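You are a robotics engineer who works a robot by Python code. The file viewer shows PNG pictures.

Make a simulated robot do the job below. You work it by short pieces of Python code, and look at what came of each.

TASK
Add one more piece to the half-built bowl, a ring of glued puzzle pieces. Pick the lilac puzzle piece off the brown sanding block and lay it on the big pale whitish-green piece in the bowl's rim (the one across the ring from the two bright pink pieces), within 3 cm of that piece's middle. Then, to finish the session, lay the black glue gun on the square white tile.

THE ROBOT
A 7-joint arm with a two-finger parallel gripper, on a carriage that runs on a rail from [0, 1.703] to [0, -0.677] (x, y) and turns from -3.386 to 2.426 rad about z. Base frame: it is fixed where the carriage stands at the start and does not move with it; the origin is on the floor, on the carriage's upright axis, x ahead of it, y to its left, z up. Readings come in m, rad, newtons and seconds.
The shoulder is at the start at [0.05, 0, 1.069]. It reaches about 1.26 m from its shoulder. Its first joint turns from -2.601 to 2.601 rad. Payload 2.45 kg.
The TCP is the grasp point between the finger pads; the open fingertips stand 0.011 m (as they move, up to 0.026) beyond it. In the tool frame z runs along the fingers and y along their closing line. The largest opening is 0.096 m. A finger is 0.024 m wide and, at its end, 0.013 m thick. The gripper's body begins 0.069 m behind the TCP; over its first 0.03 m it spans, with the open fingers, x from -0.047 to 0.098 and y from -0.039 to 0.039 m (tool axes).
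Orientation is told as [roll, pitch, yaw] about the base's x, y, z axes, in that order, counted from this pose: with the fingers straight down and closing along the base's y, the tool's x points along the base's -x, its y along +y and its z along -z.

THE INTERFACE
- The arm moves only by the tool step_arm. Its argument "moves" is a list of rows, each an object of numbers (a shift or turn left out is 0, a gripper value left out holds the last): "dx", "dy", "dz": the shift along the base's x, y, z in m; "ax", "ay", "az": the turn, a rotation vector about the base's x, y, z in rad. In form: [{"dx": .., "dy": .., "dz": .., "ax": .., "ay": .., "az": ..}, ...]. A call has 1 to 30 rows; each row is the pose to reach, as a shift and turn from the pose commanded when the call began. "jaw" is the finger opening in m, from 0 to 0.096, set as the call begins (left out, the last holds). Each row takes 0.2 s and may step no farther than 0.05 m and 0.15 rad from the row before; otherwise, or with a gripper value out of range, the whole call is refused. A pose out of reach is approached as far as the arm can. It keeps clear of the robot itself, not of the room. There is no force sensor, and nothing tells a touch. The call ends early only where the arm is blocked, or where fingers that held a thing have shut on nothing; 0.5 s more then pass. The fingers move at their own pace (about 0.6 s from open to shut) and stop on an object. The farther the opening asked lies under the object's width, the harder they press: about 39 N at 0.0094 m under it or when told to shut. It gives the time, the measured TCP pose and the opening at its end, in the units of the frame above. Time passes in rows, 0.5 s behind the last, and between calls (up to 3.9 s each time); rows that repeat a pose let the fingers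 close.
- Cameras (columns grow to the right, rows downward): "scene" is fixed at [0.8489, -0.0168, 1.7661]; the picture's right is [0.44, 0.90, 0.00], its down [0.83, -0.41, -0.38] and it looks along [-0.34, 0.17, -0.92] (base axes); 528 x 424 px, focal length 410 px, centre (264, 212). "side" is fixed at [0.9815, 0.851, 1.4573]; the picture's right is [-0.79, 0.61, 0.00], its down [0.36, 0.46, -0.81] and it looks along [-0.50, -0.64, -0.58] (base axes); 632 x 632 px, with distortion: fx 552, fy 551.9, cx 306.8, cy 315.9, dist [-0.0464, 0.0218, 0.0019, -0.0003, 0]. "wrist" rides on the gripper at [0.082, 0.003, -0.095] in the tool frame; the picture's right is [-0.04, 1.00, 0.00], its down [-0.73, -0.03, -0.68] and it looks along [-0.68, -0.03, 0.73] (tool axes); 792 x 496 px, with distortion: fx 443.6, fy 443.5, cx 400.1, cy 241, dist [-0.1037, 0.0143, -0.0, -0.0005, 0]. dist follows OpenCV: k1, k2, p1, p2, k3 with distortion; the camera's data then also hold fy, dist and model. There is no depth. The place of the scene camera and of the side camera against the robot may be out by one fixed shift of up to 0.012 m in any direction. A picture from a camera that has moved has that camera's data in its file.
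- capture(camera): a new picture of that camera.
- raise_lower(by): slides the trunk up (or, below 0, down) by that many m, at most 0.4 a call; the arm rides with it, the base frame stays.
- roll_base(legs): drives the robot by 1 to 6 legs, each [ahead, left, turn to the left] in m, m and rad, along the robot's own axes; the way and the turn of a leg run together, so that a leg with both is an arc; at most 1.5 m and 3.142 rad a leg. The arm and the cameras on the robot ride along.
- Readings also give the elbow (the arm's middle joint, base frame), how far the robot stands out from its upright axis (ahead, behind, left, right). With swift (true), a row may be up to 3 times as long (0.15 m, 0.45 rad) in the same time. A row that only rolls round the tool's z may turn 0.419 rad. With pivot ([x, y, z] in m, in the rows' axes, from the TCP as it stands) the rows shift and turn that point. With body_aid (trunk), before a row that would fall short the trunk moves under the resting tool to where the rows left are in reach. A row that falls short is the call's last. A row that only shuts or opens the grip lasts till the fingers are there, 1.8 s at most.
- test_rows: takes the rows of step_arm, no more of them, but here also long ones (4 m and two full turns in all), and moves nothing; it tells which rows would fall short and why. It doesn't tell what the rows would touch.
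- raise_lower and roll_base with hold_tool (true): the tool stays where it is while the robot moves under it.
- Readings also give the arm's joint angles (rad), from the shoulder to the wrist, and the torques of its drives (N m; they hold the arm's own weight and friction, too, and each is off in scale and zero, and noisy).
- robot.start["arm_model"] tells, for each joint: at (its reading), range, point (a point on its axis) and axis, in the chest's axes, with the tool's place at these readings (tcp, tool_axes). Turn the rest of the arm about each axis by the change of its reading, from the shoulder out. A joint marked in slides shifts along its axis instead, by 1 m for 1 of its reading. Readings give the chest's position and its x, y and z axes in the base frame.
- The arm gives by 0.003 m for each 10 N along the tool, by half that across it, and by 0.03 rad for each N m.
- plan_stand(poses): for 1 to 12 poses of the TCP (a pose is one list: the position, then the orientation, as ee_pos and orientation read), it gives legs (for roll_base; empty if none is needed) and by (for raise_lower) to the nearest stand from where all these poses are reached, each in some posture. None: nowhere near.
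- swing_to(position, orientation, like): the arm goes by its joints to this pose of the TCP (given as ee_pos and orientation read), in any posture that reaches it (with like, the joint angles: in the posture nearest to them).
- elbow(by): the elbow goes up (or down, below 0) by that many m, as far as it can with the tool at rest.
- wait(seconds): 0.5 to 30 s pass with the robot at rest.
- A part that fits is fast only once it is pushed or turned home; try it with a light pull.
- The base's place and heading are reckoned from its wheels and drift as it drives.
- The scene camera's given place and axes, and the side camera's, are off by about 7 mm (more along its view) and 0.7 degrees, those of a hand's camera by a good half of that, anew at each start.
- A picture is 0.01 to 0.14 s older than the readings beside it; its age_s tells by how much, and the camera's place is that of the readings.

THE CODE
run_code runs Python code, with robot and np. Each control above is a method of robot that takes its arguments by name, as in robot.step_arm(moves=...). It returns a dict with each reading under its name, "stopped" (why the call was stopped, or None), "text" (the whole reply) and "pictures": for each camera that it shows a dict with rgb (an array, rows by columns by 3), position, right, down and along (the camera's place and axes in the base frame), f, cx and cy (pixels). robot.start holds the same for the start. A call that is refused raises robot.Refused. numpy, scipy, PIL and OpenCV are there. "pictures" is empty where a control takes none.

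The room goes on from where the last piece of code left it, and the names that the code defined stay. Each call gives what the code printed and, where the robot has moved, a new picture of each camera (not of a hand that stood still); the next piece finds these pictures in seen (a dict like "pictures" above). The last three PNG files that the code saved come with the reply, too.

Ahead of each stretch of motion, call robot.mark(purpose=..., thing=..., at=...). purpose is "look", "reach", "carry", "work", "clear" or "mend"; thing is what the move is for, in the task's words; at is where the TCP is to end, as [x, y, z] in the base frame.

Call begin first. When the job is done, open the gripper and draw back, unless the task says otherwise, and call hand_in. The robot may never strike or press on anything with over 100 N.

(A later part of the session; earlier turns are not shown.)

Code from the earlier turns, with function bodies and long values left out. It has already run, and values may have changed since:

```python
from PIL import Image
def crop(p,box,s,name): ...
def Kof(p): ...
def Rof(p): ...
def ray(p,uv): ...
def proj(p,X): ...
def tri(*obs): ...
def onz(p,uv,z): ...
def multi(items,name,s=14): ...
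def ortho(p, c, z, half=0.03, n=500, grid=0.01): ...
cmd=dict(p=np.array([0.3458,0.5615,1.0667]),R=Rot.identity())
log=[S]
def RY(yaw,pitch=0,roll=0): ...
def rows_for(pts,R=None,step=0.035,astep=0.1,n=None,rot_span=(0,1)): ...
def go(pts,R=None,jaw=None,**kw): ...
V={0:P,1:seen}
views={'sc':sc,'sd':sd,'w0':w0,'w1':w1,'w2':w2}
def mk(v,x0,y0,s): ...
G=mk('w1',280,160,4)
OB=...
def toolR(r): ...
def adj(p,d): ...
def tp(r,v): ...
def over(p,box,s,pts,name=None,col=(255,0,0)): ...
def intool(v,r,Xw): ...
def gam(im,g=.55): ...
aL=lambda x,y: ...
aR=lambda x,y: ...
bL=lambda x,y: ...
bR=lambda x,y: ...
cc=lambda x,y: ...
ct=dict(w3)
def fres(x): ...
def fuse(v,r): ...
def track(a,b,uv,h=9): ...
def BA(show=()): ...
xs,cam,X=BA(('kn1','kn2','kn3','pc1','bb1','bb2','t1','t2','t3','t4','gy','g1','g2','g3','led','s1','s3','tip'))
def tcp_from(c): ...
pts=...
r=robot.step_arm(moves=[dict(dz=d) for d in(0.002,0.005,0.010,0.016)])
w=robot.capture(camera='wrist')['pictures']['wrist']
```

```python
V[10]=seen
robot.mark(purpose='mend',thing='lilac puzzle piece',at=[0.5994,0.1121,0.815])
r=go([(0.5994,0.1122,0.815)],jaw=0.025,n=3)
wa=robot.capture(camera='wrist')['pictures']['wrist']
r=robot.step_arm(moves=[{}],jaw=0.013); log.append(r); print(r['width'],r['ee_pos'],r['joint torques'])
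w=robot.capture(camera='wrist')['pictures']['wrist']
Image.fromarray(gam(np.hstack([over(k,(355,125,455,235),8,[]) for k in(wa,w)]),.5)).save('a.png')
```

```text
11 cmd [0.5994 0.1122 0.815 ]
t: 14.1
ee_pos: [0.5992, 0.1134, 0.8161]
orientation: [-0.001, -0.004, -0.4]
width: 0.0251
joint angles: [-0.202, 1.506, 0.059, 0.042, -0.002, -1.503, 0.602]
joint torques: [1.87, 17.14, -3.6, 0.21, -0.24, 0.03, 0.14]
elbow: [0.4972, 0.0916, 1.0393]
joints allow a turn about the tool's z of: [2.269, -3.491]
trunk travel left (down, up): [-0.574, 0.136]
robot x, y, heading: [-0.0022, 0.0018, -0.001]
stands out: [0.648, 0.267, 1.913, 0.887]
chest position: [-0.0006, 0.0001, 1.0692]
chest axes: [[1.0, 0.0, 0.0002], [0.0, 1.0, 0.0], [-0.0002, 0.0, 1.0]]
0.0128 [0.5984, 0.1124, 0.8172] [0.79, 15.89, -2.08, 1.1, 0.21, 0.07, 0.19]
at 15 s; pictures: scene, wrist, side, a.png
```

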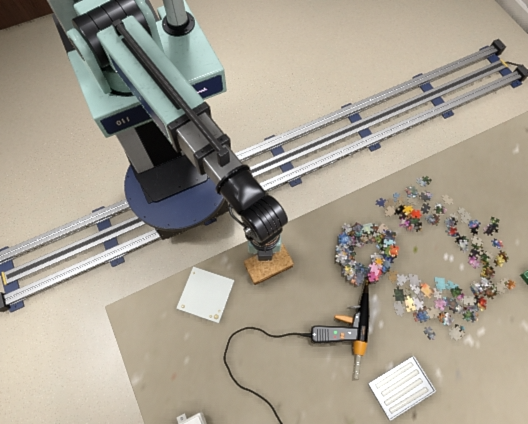

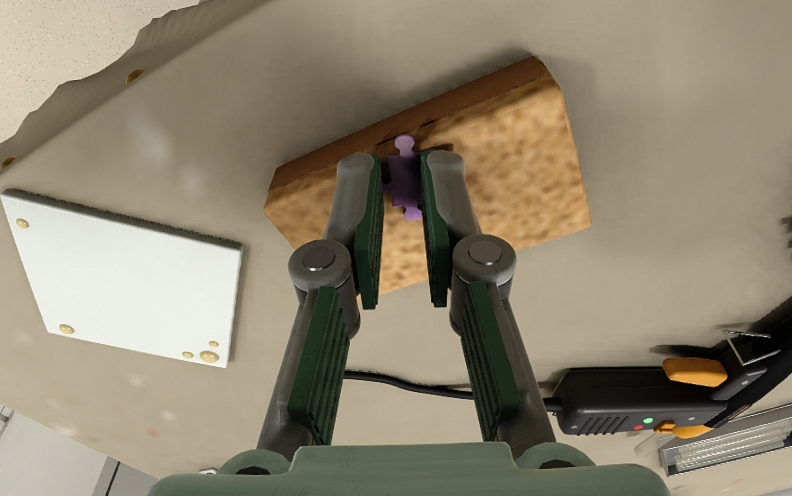

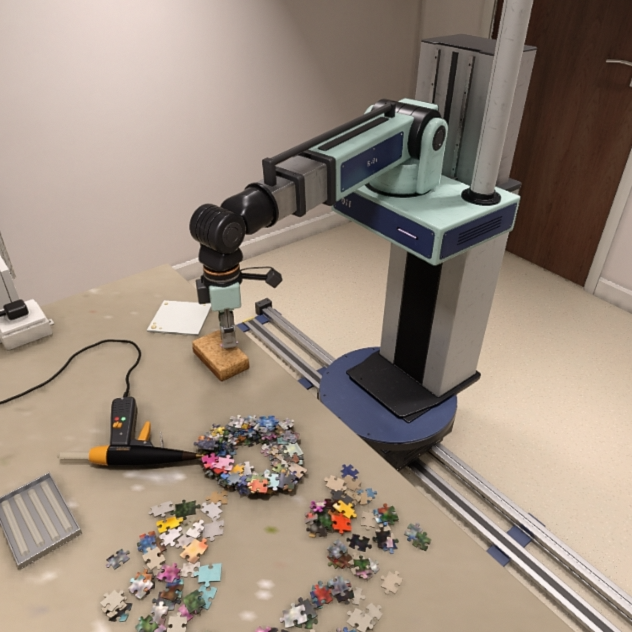

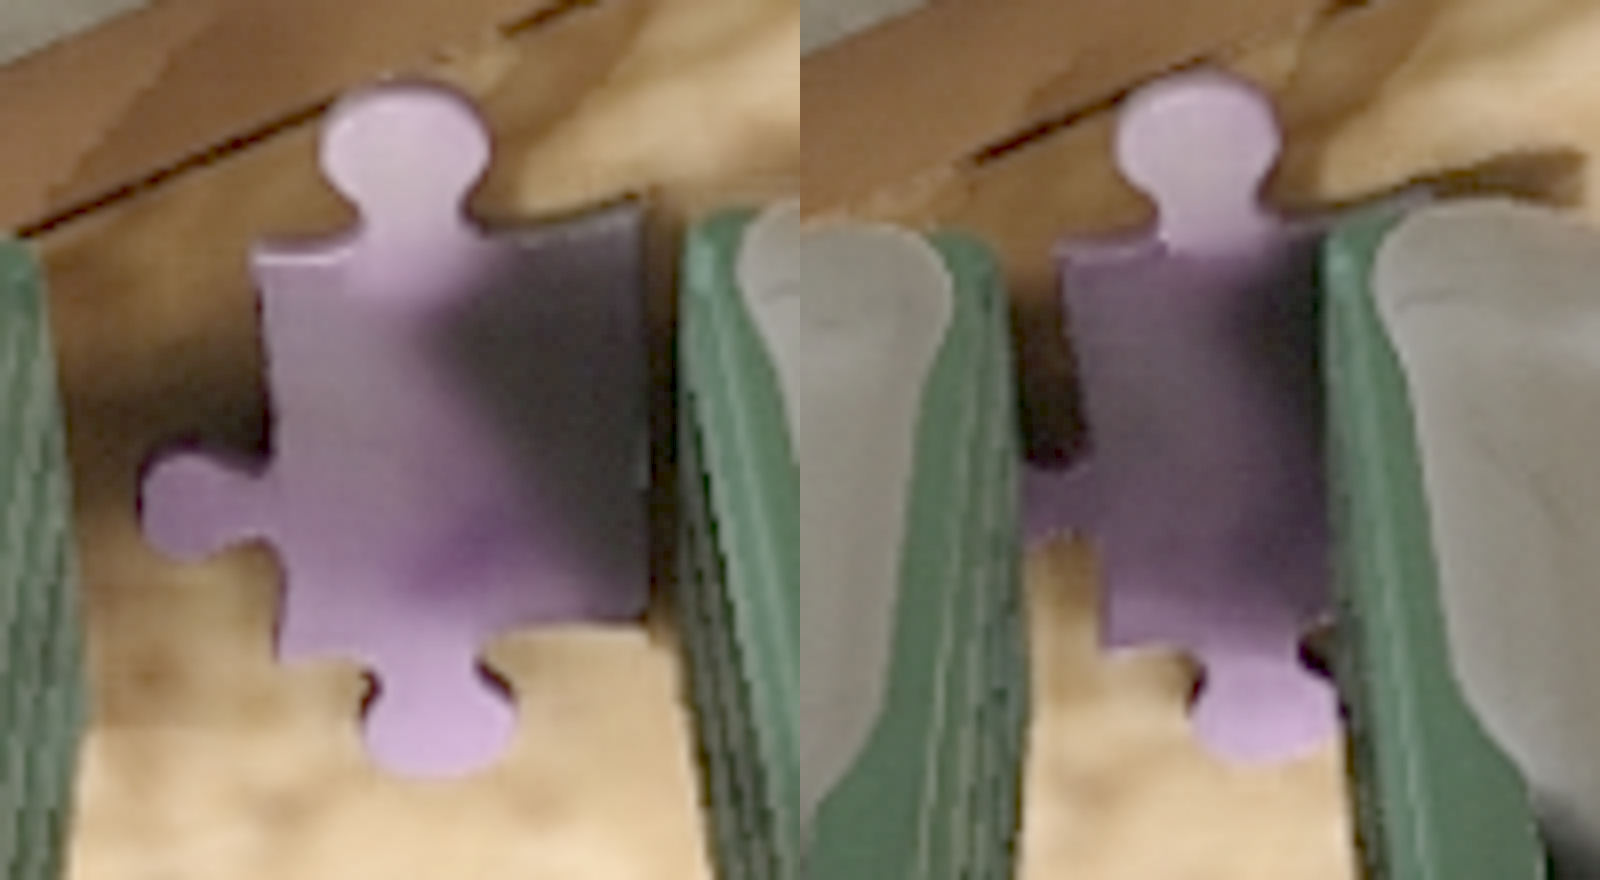

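```python
V[12]=seen
robot.mark(purpose='mend',thing='lilac puzzle piece',at=[0.5958,0.1122,0.8158])
r=go([(0.5958,0.1122,0.8158)],RY(-2.8),n=6)
w=robot.capture(camera='wrist')['pictures']['wrist']
def camof(w,r): return adj(fuse(w,r),xs[12:18])
c=camof(w,r)
Image.fromarray(gam(np.hstack([over(w,(345,115,465,235),7,[]),ortho(c,(.596,.113),.7912,.025,840,.005)]),.6)).save('a.png')
```

```text
13 cmd [0.5958 0.1122 0.8158]
t: 16.5
ee_pos: [0.5964, 0.1122, 0.8175]
orientation: [0.002, -0.004, -0.055]
width: 0.0124
joint angles: [-0.202, 1.508, 0.058, 0.04, 0.0, -1.504, 0.258]
joint torques: [2.36, 16.67, -4.25, -0.87, -0.18, -0.3, 0.11]
elbow: [0.499, 0.0933, 1.0411]
joints allow a turn about the tool's z of: [2.618, -3.142]
trunk travel left (down, up): [-0.574, 0.136]
robot x, y, heading: [-0.0022, 0.0018, -0.001]
stands out: [0.643, 0.267, 1.913, 0.887]
chest position: [-0.0006, 0.0001, 1.0691]
chest axes: [[1.0, 0.0, 0.0002], [0.0, 1.0, 0.0001], [-0.0002, -0.0001, 1.0]]
at 16 s; pictures: scene, wrist, side, a.png
```

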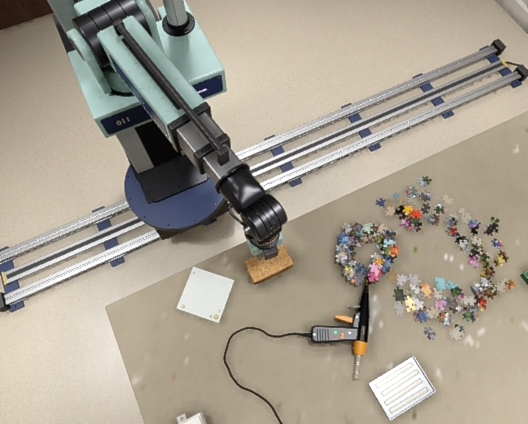

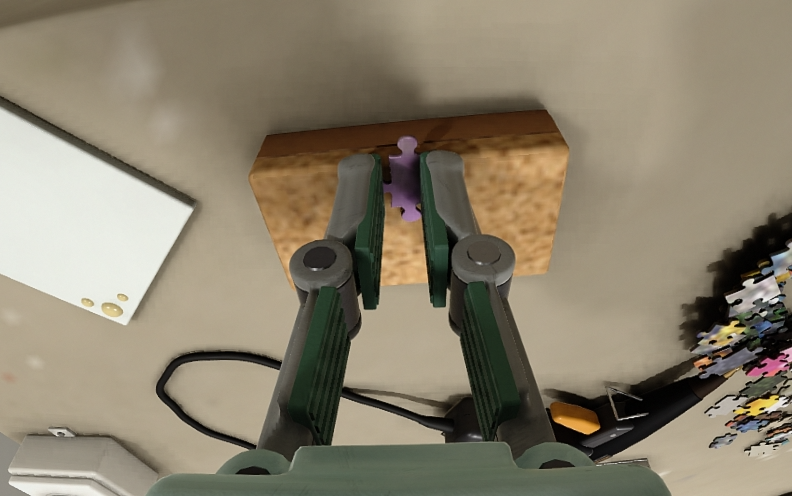

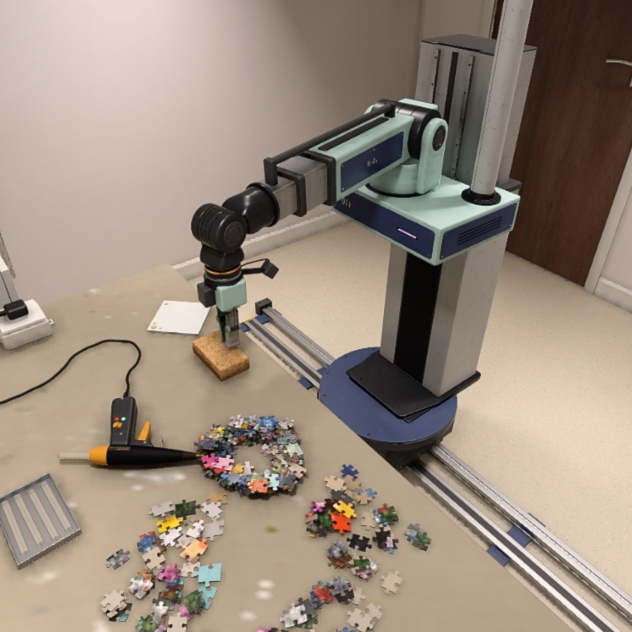

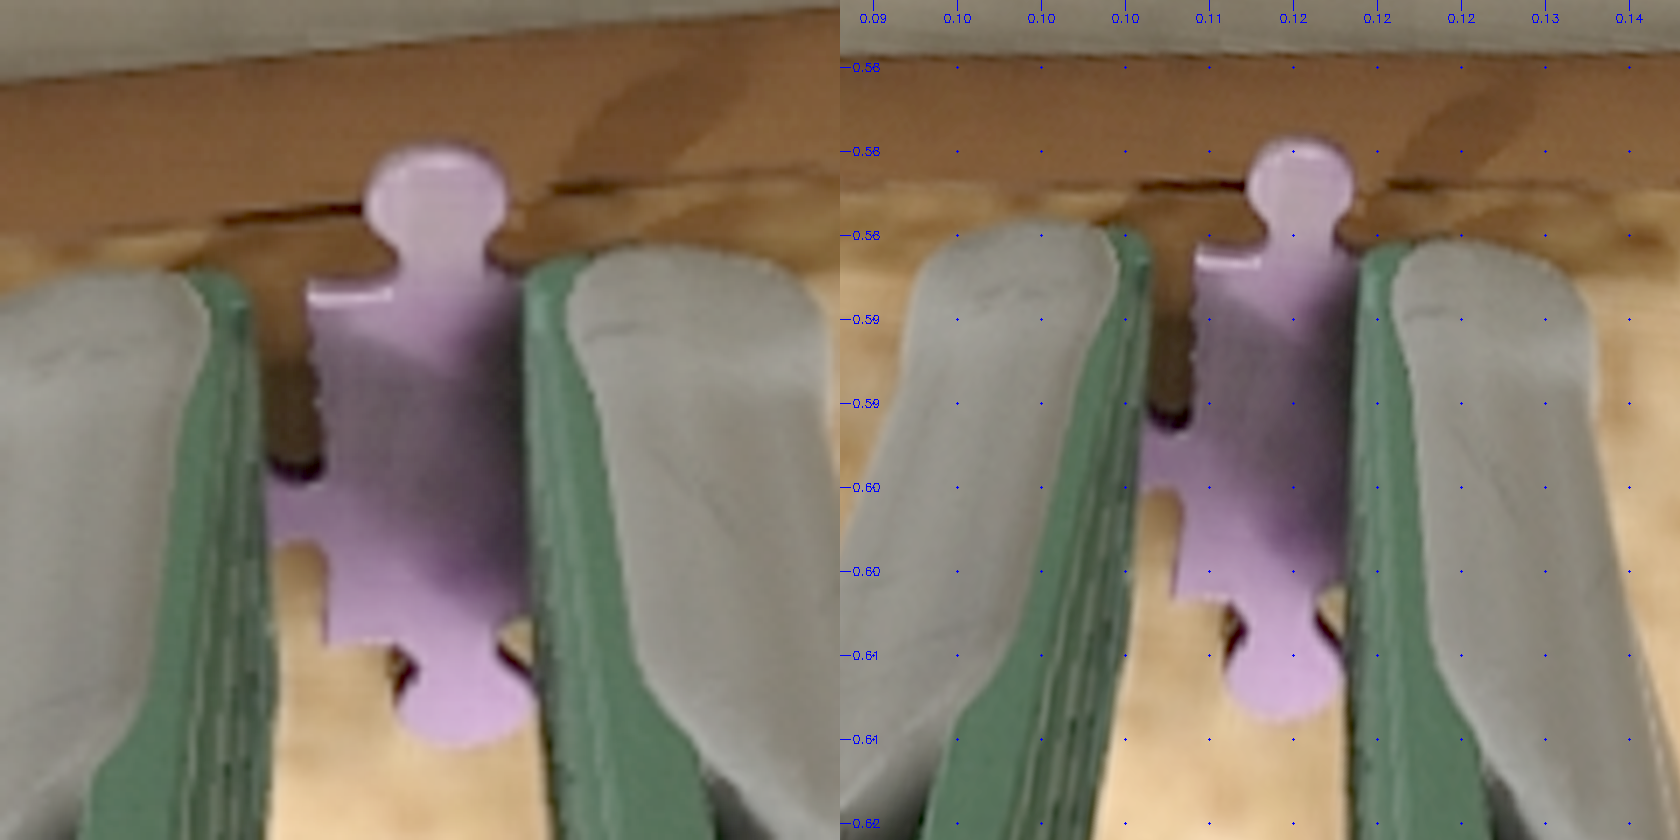

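```python
V[13]=seen
robot.mark(purpose='mend',thing='lilac puzzle piece',at=[0.5937,0.1122,0.816])
r=go([(0.5937,0.1122,0.8162)],RY(0),n=2)
w=robot.capture(camera='wrist')['pictures']['wrist']
c=camof(w,r)
Image.fromarray(gam(np.hstack([over(w,(345,115,465,235),7,[]),ortho(c,(.596,.113),.7912,.025,840,.005)]),.6)).save('a.png')
```

```text
14 cmd [0.5937 0.1122 0.8162]
t: 17.2
ee_pos: [0.5941, 0.1105, 0.8164]
orientation: [0.005, -0.002, -0.002]
width: 0.0124
joint angles: [-0.202, 1.508, 0.058, 0.04, 0.005, -1.504, 0.204]
joint torques: [2.13, 16.38, -4.82, -1.33, 0.05, -0.69, 0.09]
elbow: [0.4962, 0.0912, 1.041]
joints allow a turn about the tool's z of: [2.793, -3.142]
trunk travel left (down, up): [-0.574, 0.136]
robot x, y, heading: [-0.0022, 0.0018, -0.001]
stands out: [0.641, 0.267, 1.913, 0.887]
chest position: [-0.0006, -0.0, 1.0691]
chest axes: [[1.0, 0.0, 0.0002], [0.0, 1.0, 0.0001], [-0.0002, -0.0001, 1.0]]
at 17 s; pictures: scene, wrist, side, a.png
```

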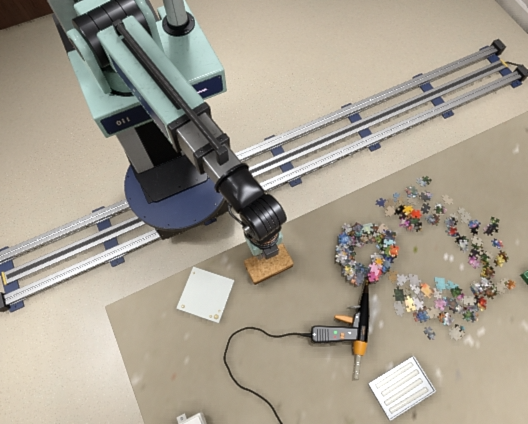

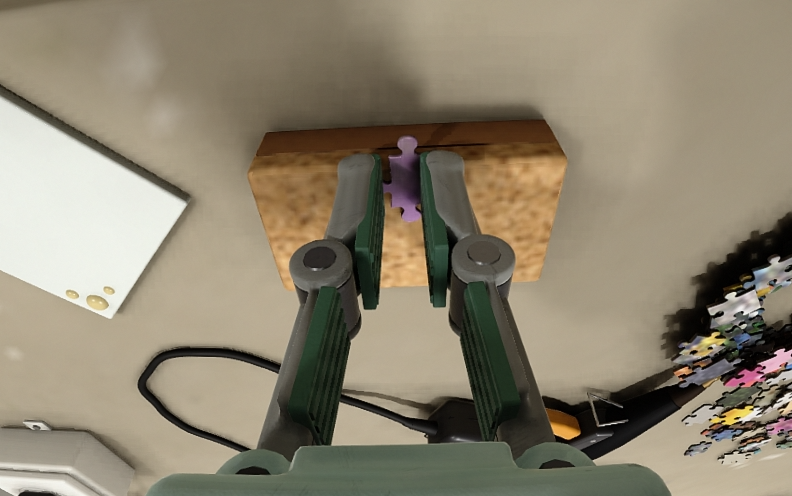

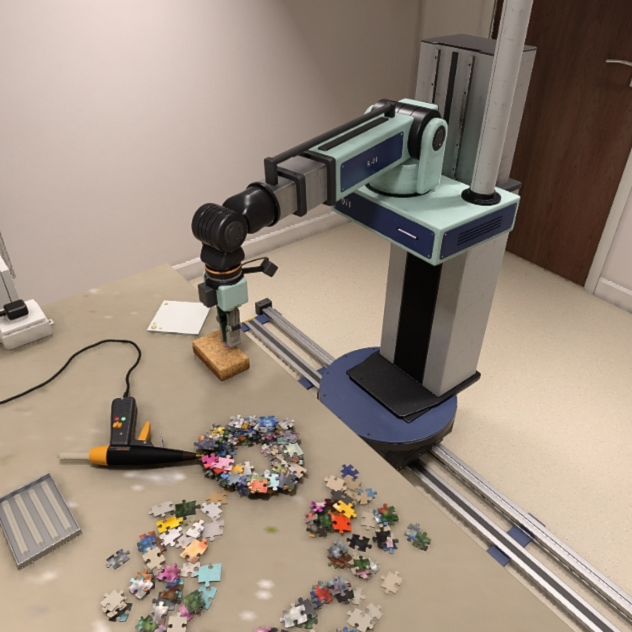

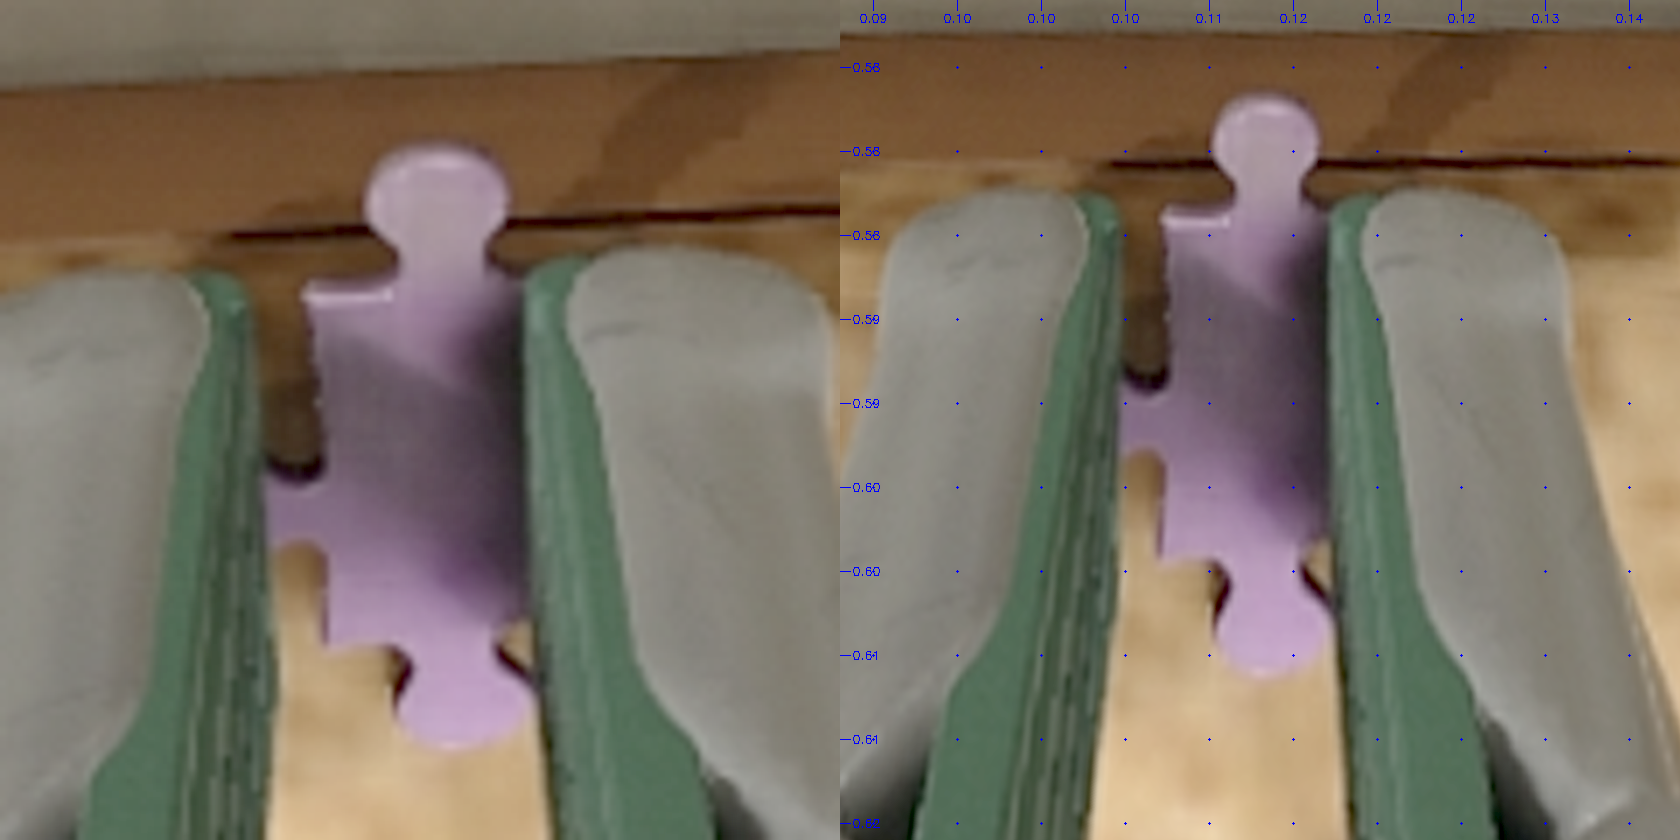

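```python
V[14]=seen
robot.mark(purpose='mend',thing='lilac puzzle piece',at=[0.5765,0.115,0.812])
r=go([(0.5937,0.1122,0.825)],n=2)
w=robot.capture(camera='wrist')['pictures']['wrist']
c=camof(w,r); print(c['position'])
Image.fromarray(gam(np.hstack([over(w,(345,105,465,225),7,[]),ortho(c,(.595,.115),.7914,.025,840,.005)]),.6)).save('a.png')
```

```text
15 cmd [0.5937 0.1122 0.825 ]
t: 17.9
ee_pos: [0.5935, 0.1133, 0.8247]
orientation: [-0.004, 0.0, -0.001]
width: 0.0124
joint angles: [-0.206, 1.52, 0.056, 0.04, -0.002, -1.522, 0.208]
joint torques: [2.47, 20.29, -3.21, -0.07, -0.14, -0.26, 0.15]
elbow: [0.4955, 0.0923, 1.0434]
joints allow a turn about the tool's z of: [2.793, -3.142]
trunk travel left (down, up): [-0.574, 0.136]
robot x, y, heading: [-0.0022, 0.0018, -0.001]
stands out: [0.641, 0.267, 1.913, 0.887]
chest position: [-0.0004, 0.0001, 1.0691]
chest axes: [[1.0, 0.0, 0.0], [0.0, 1.0, 0.0], [0.0, 0.0, 1.0]]
[0.50888581 0.1159702  0.91992845]
at 18 s; pictures: scene, wrist, side, a.png
```

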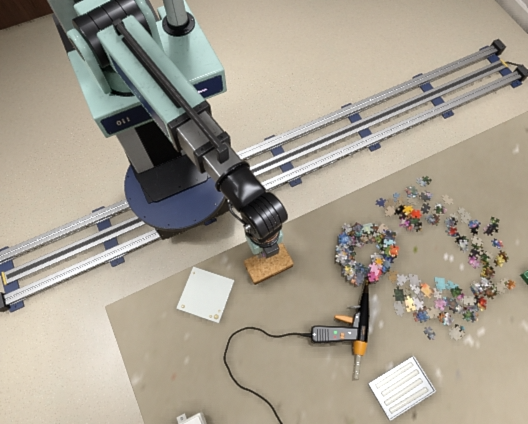

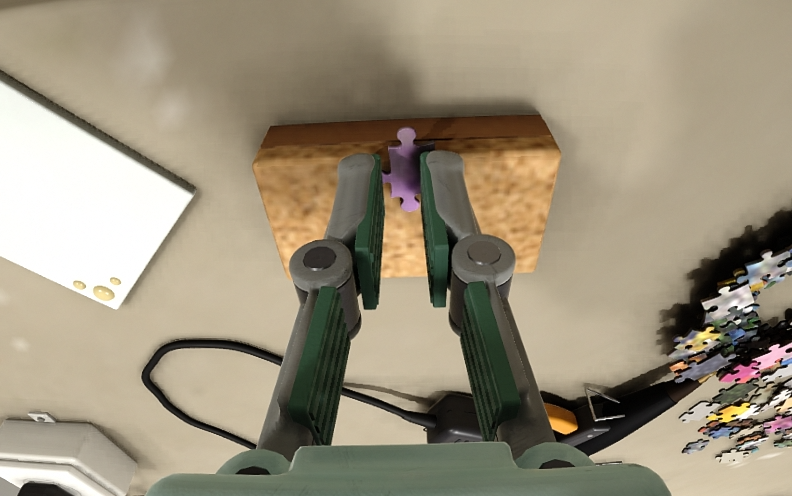

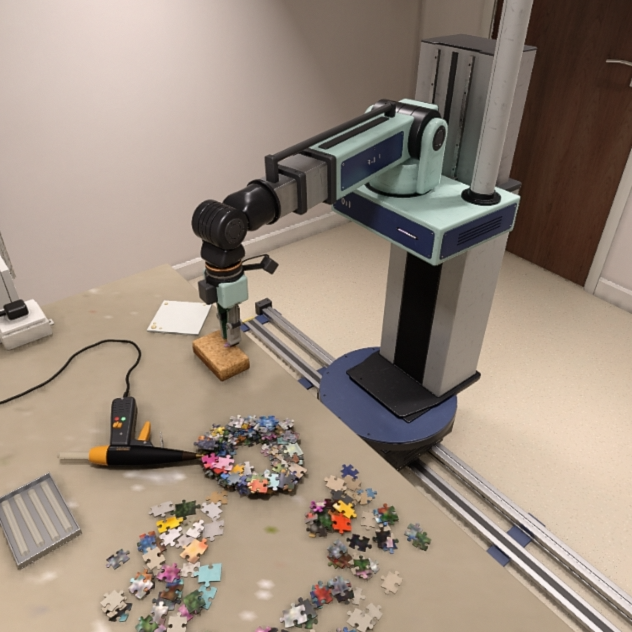

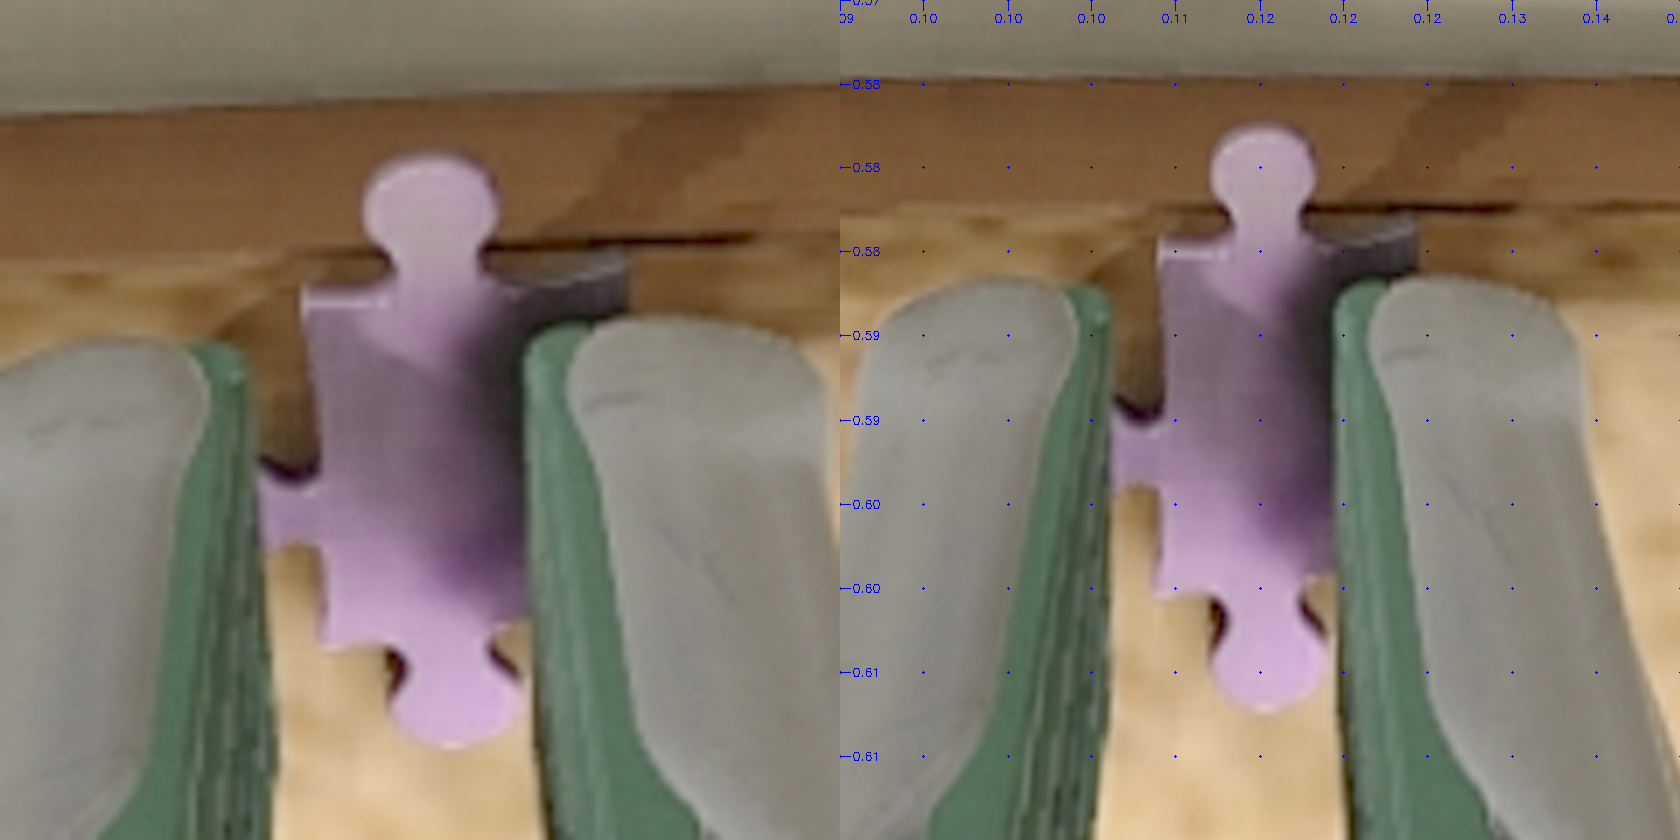

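```python
V[15]=seen
def goto_rows(pts,R=None,jaw=None):
    R=cmd['R'] if R is None else R; rv=(R*cmd['R'].inv()).as_rotvec(); n=len(pts)
    rows=[dict(zip(('dx','dy','dz','ax','ay','az'),map(float,np.r_[np.array(q)-cmd['p'],rv*(i+1)/n]))) for i,q in enumerate(pts)]
    r=robot.step_arm(moves=rows,**({} if jaw is None else dict(jaw=jaw)))
    cmd['p'],cmd['R']=np.array(pts[-1],float),R; log.append(r); print(len(log)-1,'cmd',cmd['p'].round(4),r['stopped'],r['t'],r['ee_pos'],r['orientation'],r['width'],r['joint torques']); return r
robot.mark(purpose='reach',thing='lilac puzzle piece',at=[0.5772,0.1158,0.812])
r=goto_rows([(0.586,0.114,0.825),(0.5765,0.1156,0.824),(0.5745,0.1158,0.819),(0.575,0.1158,0.8135),(0.5772,0.1158,0.8125)],jaw=0.028)
w=robot.capture(camera='wrist')['pictures']['wrist']
c=camof(w,r)
Image.fromarray(gam(np.hstack([over(w,(335,140,475,280),6,[]),ortho(c,(.59,.115),.7914,.025,840,.005)]),.6)).save('a.png')
```

```text
16 cmd [0.5772 0.1158 0.8125] None 19.3 [0.577, 0.1158, 0.8115] [-0.004, 0.0, -0.001] 0.0285 [2.65, 19.75, -3.91, -0.3, -0.15, -0.15, 0.11]
at 19 s; pictures: scene, wrist, side, a.png
```

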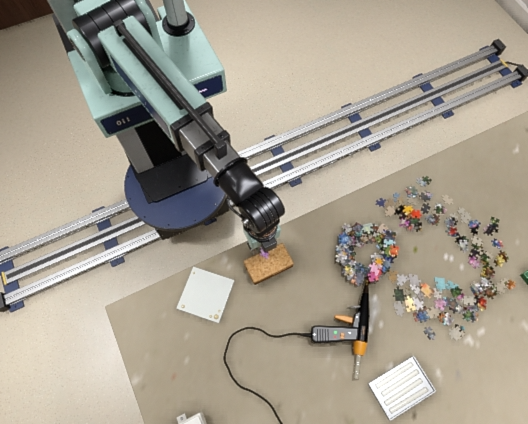

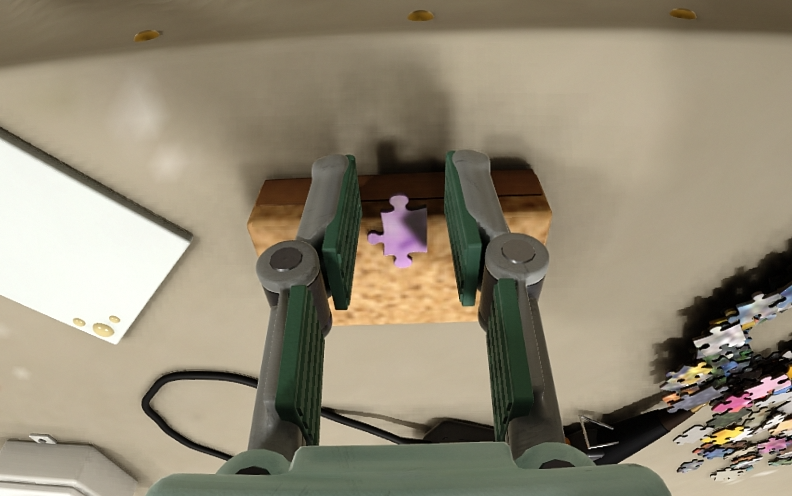

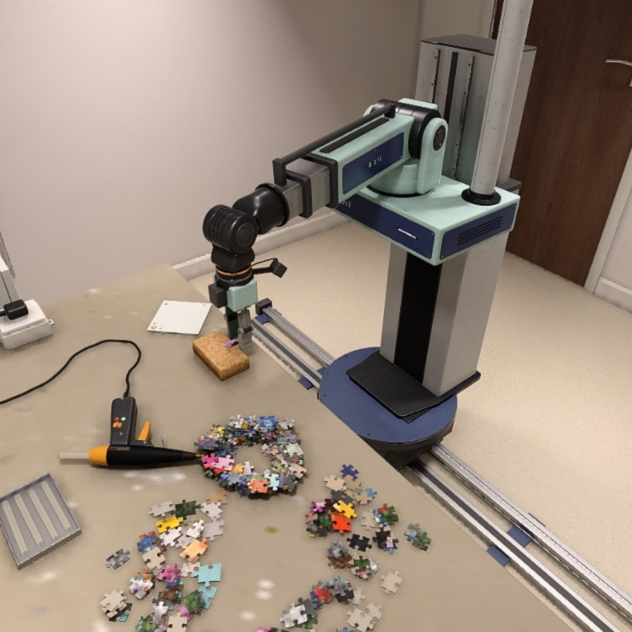

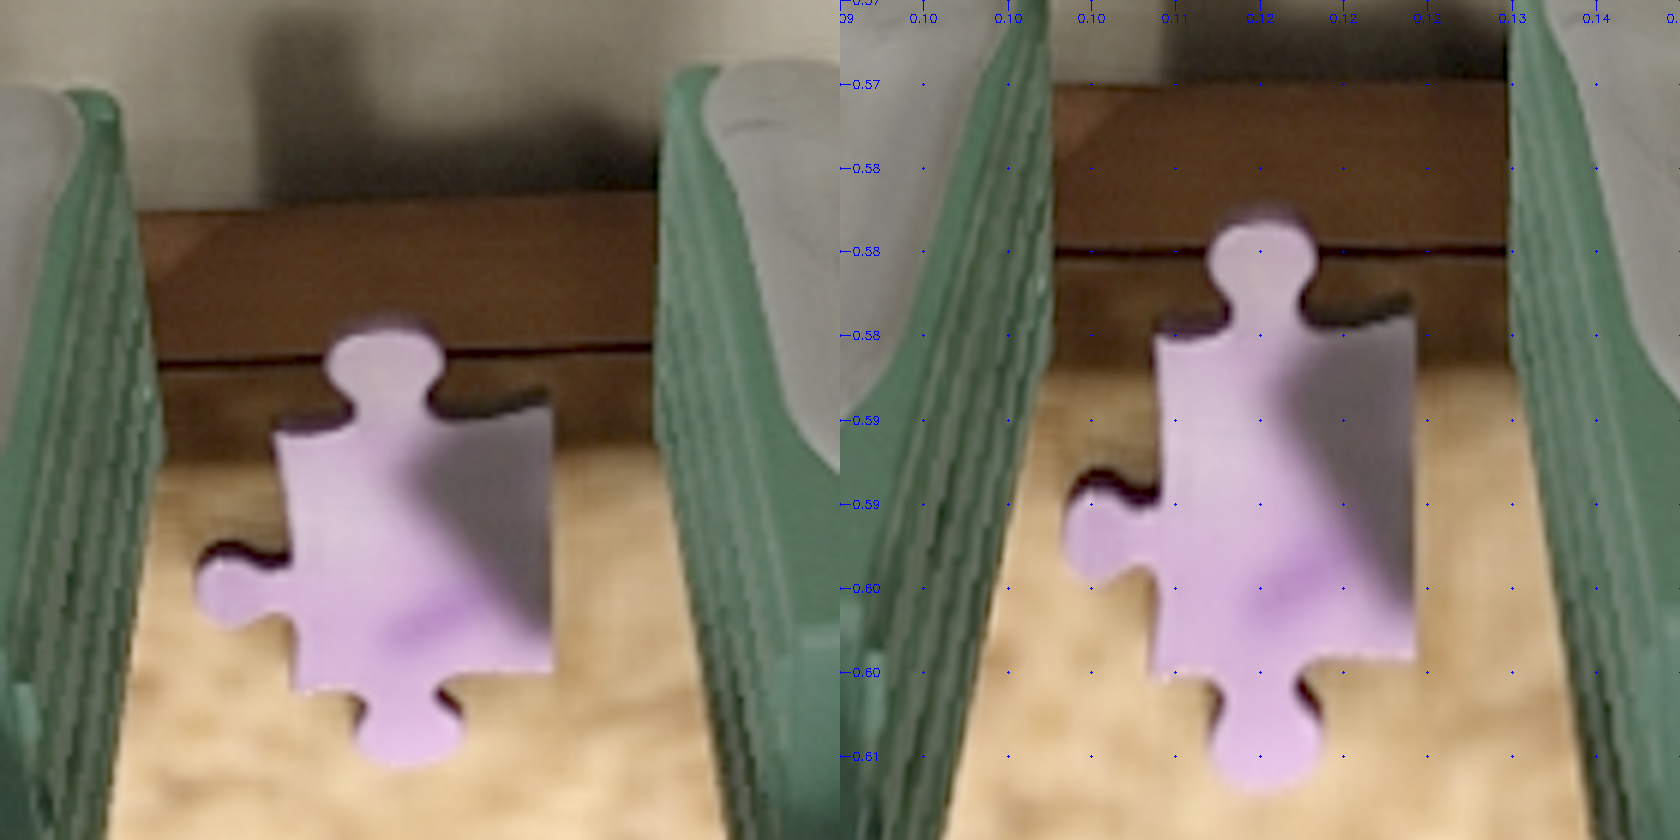

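```python
V[16]=seen
r=robot.step_arm(moves=[{}],jaw=0.0123); log.append(r); print(r['width'],r['ee_pos'],r['joint torques'])
w=robot.capture(camera='wrist')['pictures']['wrist']
c=camof(w,r)
Image.fromarray(gam(np.hstack([over(w,(335,140,475,280),6,[]),ortho(c,(.59,.115),.7914,.025,840,.005)]),.6)).save('a.png')
```

```text
0.0153 [0.5772, 0.1156, 0.8115] [1.9, 19.13, -4.28, -0.61, -0.17, -0.18, 0.14]
at 20 s; pictures: scene, wrist, side, a.png
```

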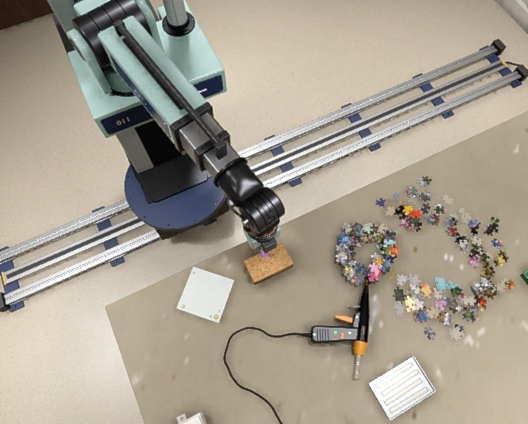

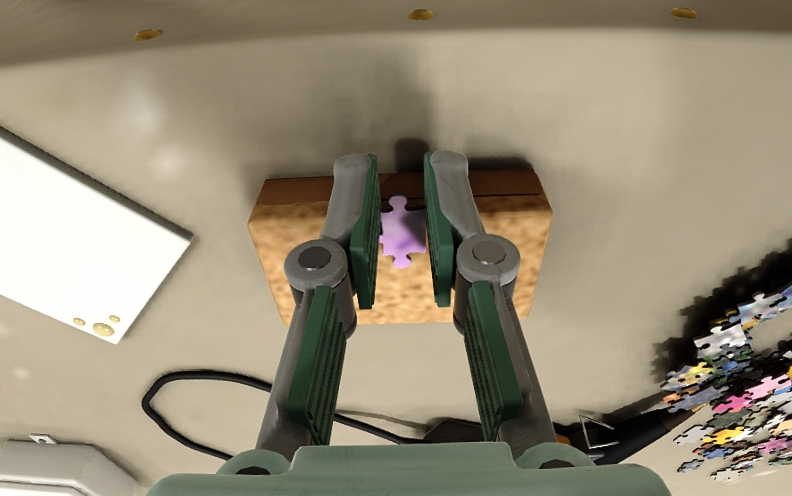

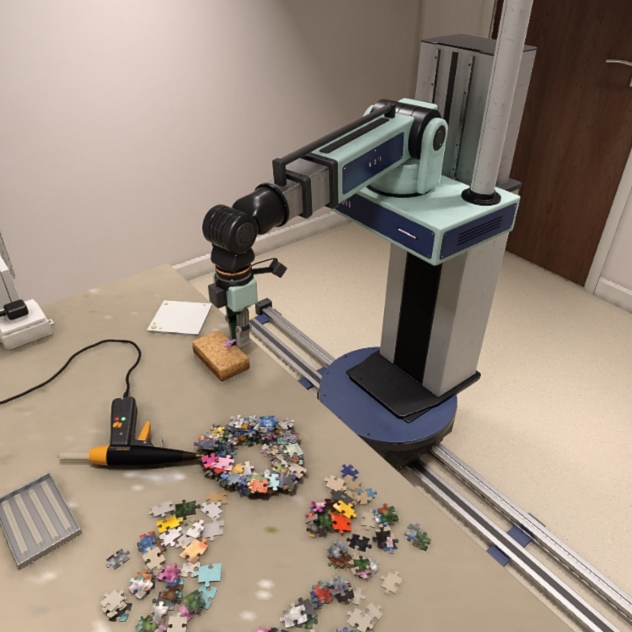

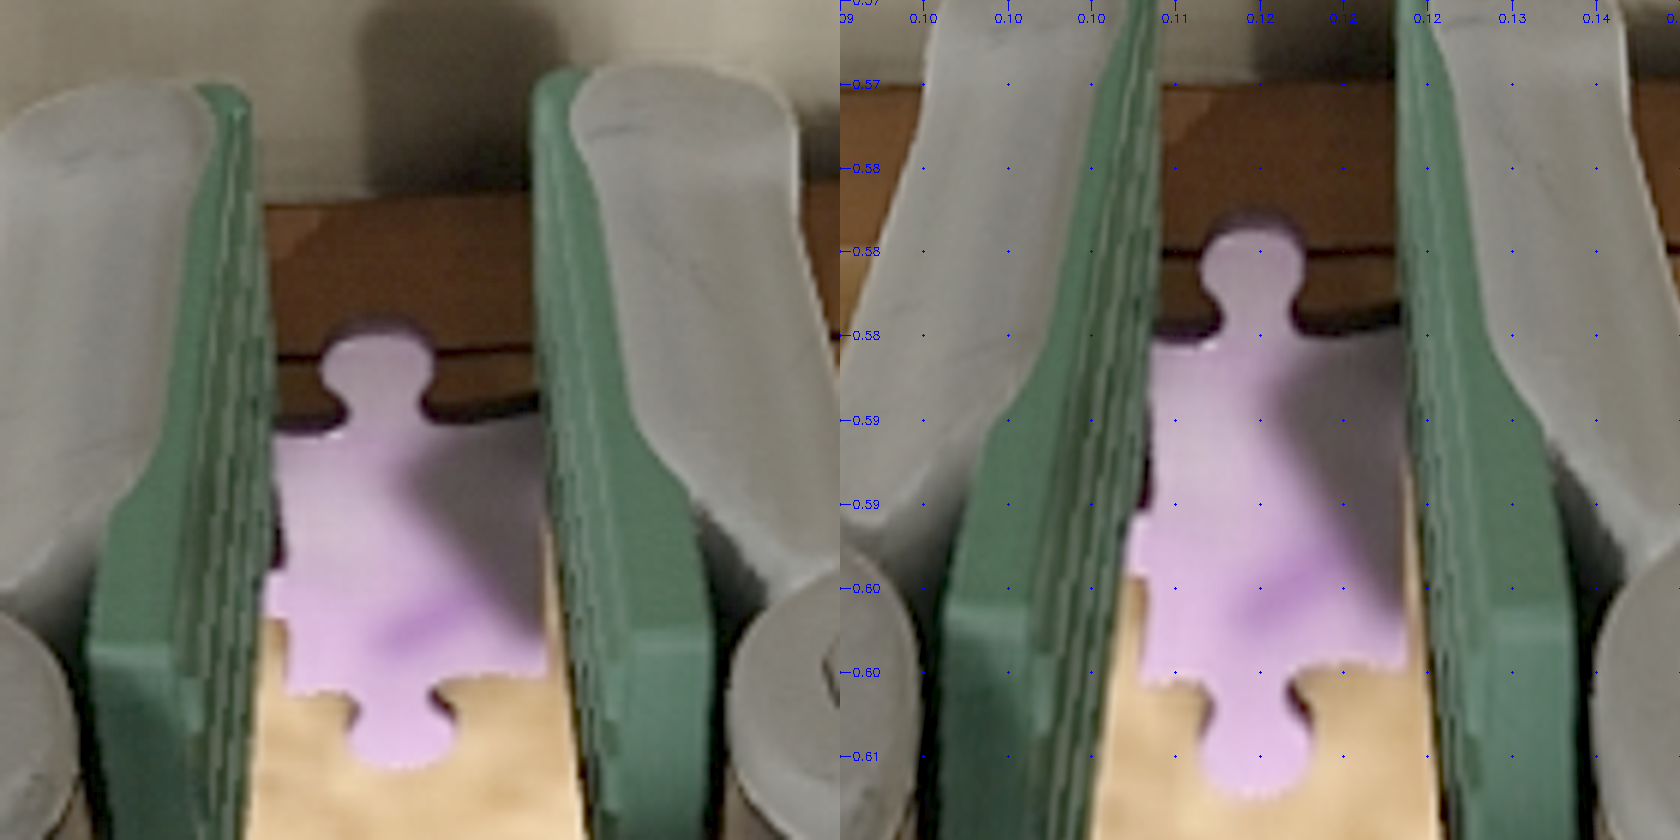

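```python
V[17]=seen
robot.mark(purpose='carry',thing='lilac puzzle piece',at=[0.636,0.389,0.806])
r=go([(0.5765,0.117,0.835),(0.585,0.17,0.858),(0.62,0.34,0.855),(0.630,0.388,0.835)],RY(-11.4,12),n=13,rot_span=(.12,.95))
w=robot.capture(camera='wrist')['pictures']['wrist']
crop(w,(250,90,560,300),5,'a.png')
```

```text
18 cmd [0.63  0.388 0.835]
t: 23.2
ee_pos: [0.6292, 0.3884, 0.8337]
orientation: [0.001, 0.205, -0.195]
width: 0.0153
joint angles: [-0.548, 1.539, 0.143, 0.127, 0.14, -1.691, 0.75]
joint torques: [2.11, 25.3, -2.95, 0.17, 0.08, -0.27, 0.12]
elbow: [0.5874, 0.3265, 1.0478]
joints allow a turn about the tool's z of: [2.269, -3.665]
trunk travel left (down, up): [-0.574, 0.136]
robot x, y, heading: [-0.0022, 0.0018, -0.001]
stands out: [0.73, 0.267, 1.913, 0.887]
chest position: [-0.0004, -0.0, 1.0691]
chest axes: [[1.0, 0.0, 0.0], [0.0, 1.0, 0.0001], [0.0, -0.0001, 1.0]]
at 23 s; pictures: scene, wrist, side, a.png
```

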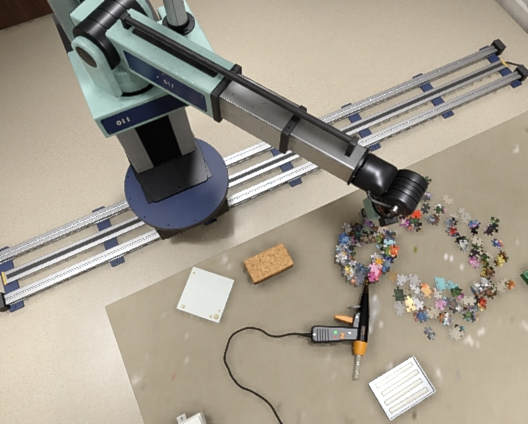

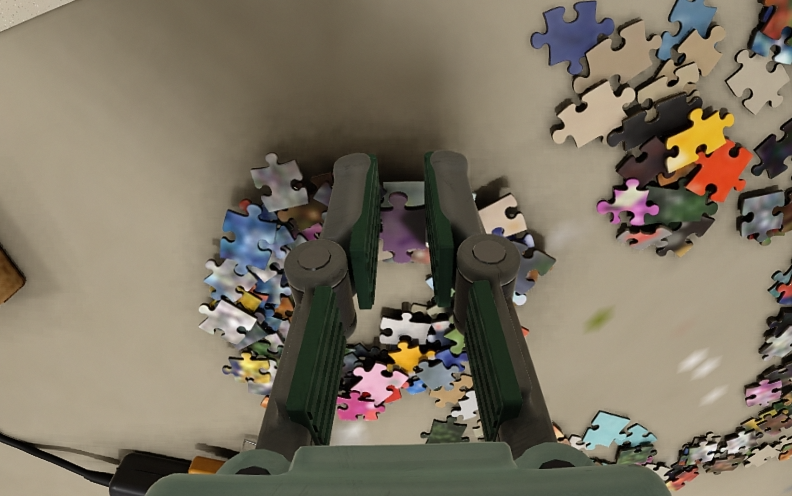

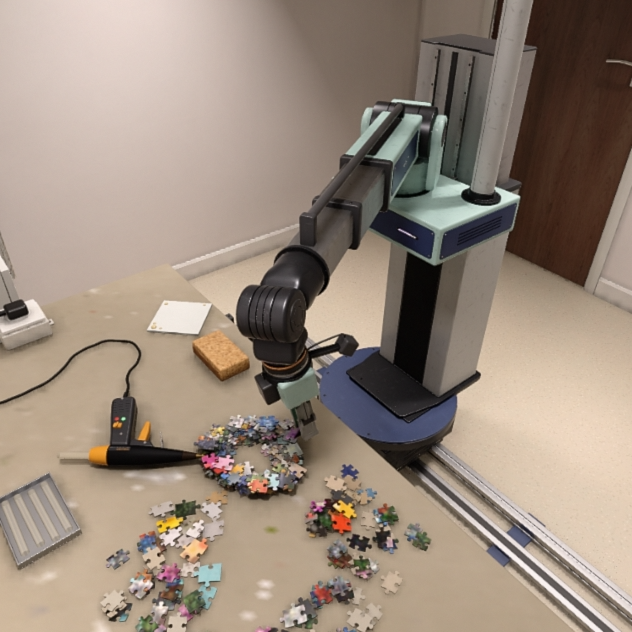

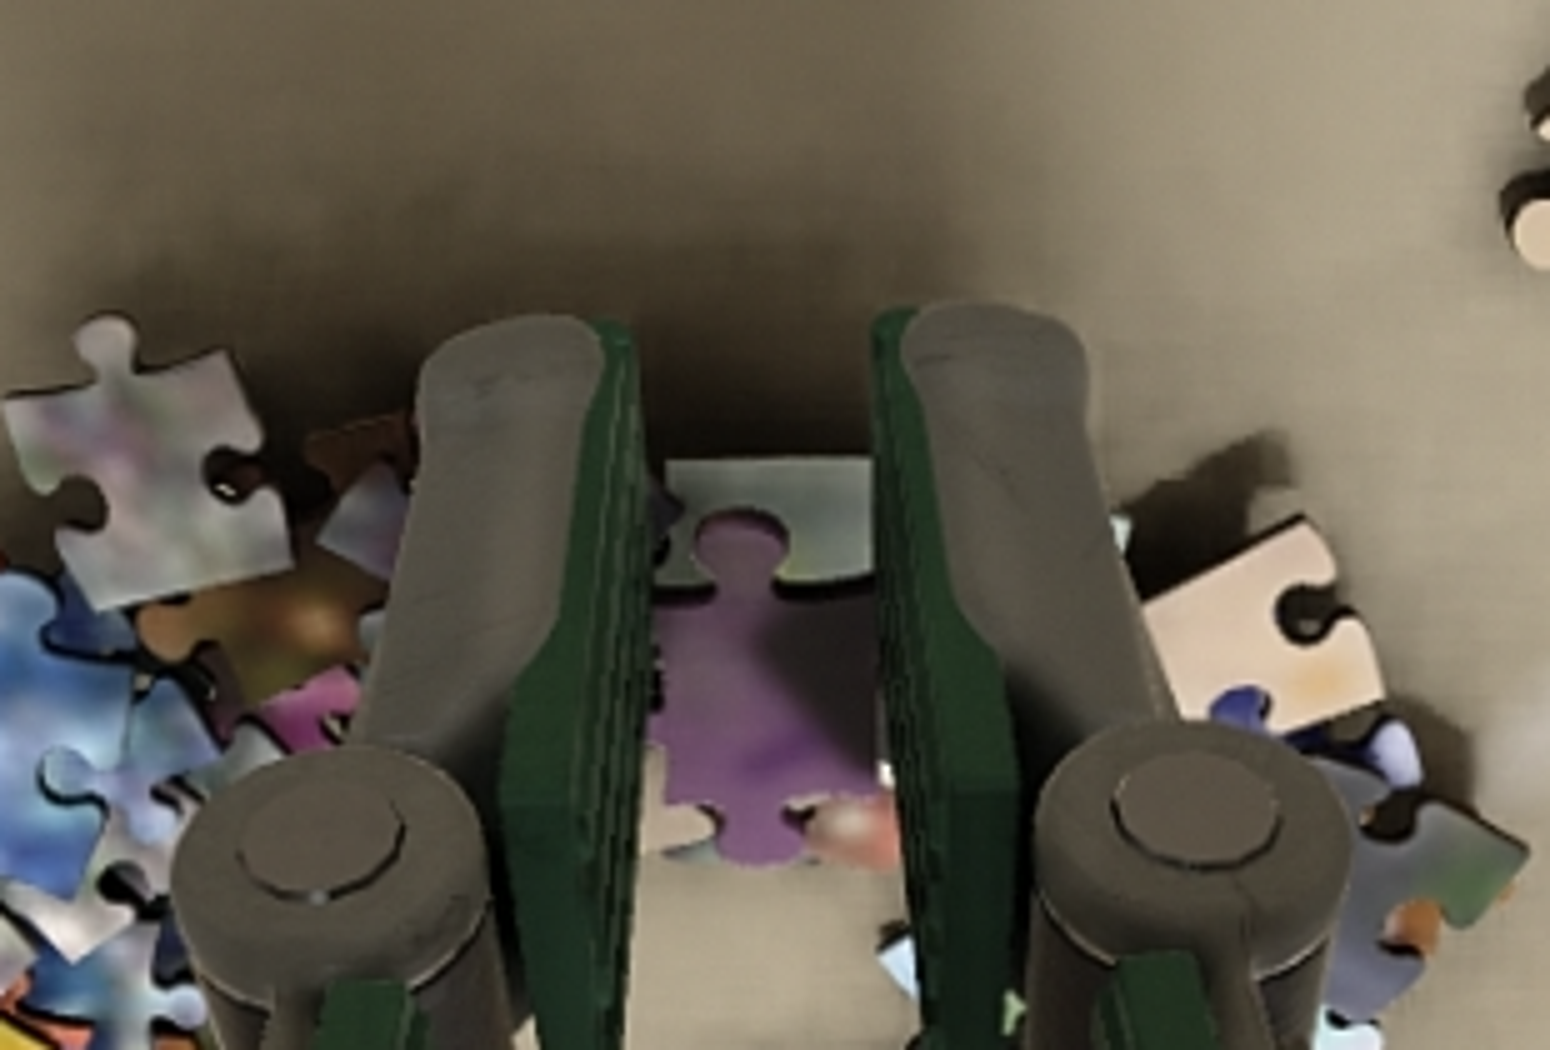

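```python
V[18]=seen; w18=seen['wrist']; views['w18']=fuse(w18,log[18])
T=mk('w18',250,90,5); U=lambda x,y:('w18',(x,y))
OB['g2'].append(T(667,460))
OB.update(wk=[T(106,345),G(700,87)],wc1=[T(225,352),G(750,90)],wc2=[T(3,399),G(653,104)],wc3=[T(292,567),G(757,163)],wc4=[T(96,612),G(669,181)],pu1=[T(317,540),G(767,157)],pu2=[T(684,505),G(910,145)])
OB['amber'].append(U(408,356));OB['pink'].append(U(376,382));OB['dg'].append(U(445,431))
xs,cam,X=BA(('g1','g2','g3','gy','wk','wc1','wc2','wc3','wc4','pu1','pu2','kn1'))
cT=adj(ct,xs[12:18]); print(tcp_from(cam['w18']))
Image.fromarray(np.hstack([ortho(cam[k],(.65,.385),.776,.035,520) for k in('w1','w0','sd')])).save('a.png')
Image.fromarray(gam(np.hstack([over(k,(365,180,445,280),7,[]) for k in(V[17]['wrist'],w,w18)]),.6)).save('b.png')
```

```text
rms 0.7072267936947764 
 [[ 0.0019  0.0088 -0.0081 -0.0009 -0.0043  0.0011]
 [ 0.0038  0.0094 -0.0006  0.004   0.0011 -0.0014]
 [-0.0013 -0.002  -0.0024 -0.0009 -0.0037 -0.0047]
 [ 0.0003 -0.0001 -0.0001  0.0004 -0.0003 -0.0004]
 [ 0.      0.0004  0.0003 -0.0005 -0.0013  0.0011]
 [ 0.0002  0.0003  0.0005 -0.      0.0003  0.0012]
 [-0.0002 -0.     -0.     -0.0003  0.0005 -0.0004]
 [ 0.     -0.0001 -0.0001 -0.001   0.0005 -0.0006]
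 [ 0.0002 -0.0003 -0.     -0.0003 -0.0005  0.0002]
 [-0.0005 -0.0002 -0.0005  0.0018  0.0007 -0.0014]] 
 0.0158 {'cap': [0.0126, 0.0132, -0.021], 'base_near_out': [0.011, 0.0052, -0.017], 'base_near_in': [0.0113, 0.0017, -0.0173], 'base_far_in': [-0.0121, 0.0019, -0.0171], 'base_far_out': [-0.0113, 0.005, -0.0176], 'tip_far': [-0.0107, -0.0001, 0.0245], 'tip_near': [0.0118, 0.0002, 0.0252], 'notch': [0.0116, 0.0029, 0.0252], 'gray': [0.012, 0.0063, 0.0257]}
g1 [0.6414 0.4028 0.7761]
g2 [0.6366 0.3784 0.7752]
g3 [0.663  0.3824 0.7739]
gy [0.6494 0.3834 0.7767]
wk [0.6149 0.3379 0.7787]
wc1 [0.6175 0.3474 0.7794]
wc2 [0.617  0.3281 0.7788]
wc3 [0.6366 0.3463 0.7794]
wc4 [0.6368 0.3283 0.7792]
pu1 [0.635  0.349  0.7791]
pu2 [0.6408 0.3788 0.7756]
kn1 [0.5867 0.1165 0.7912]
[0.62931002 0.38828677 0.83469315]
at 23 s; pictures: a.png, b.png
```

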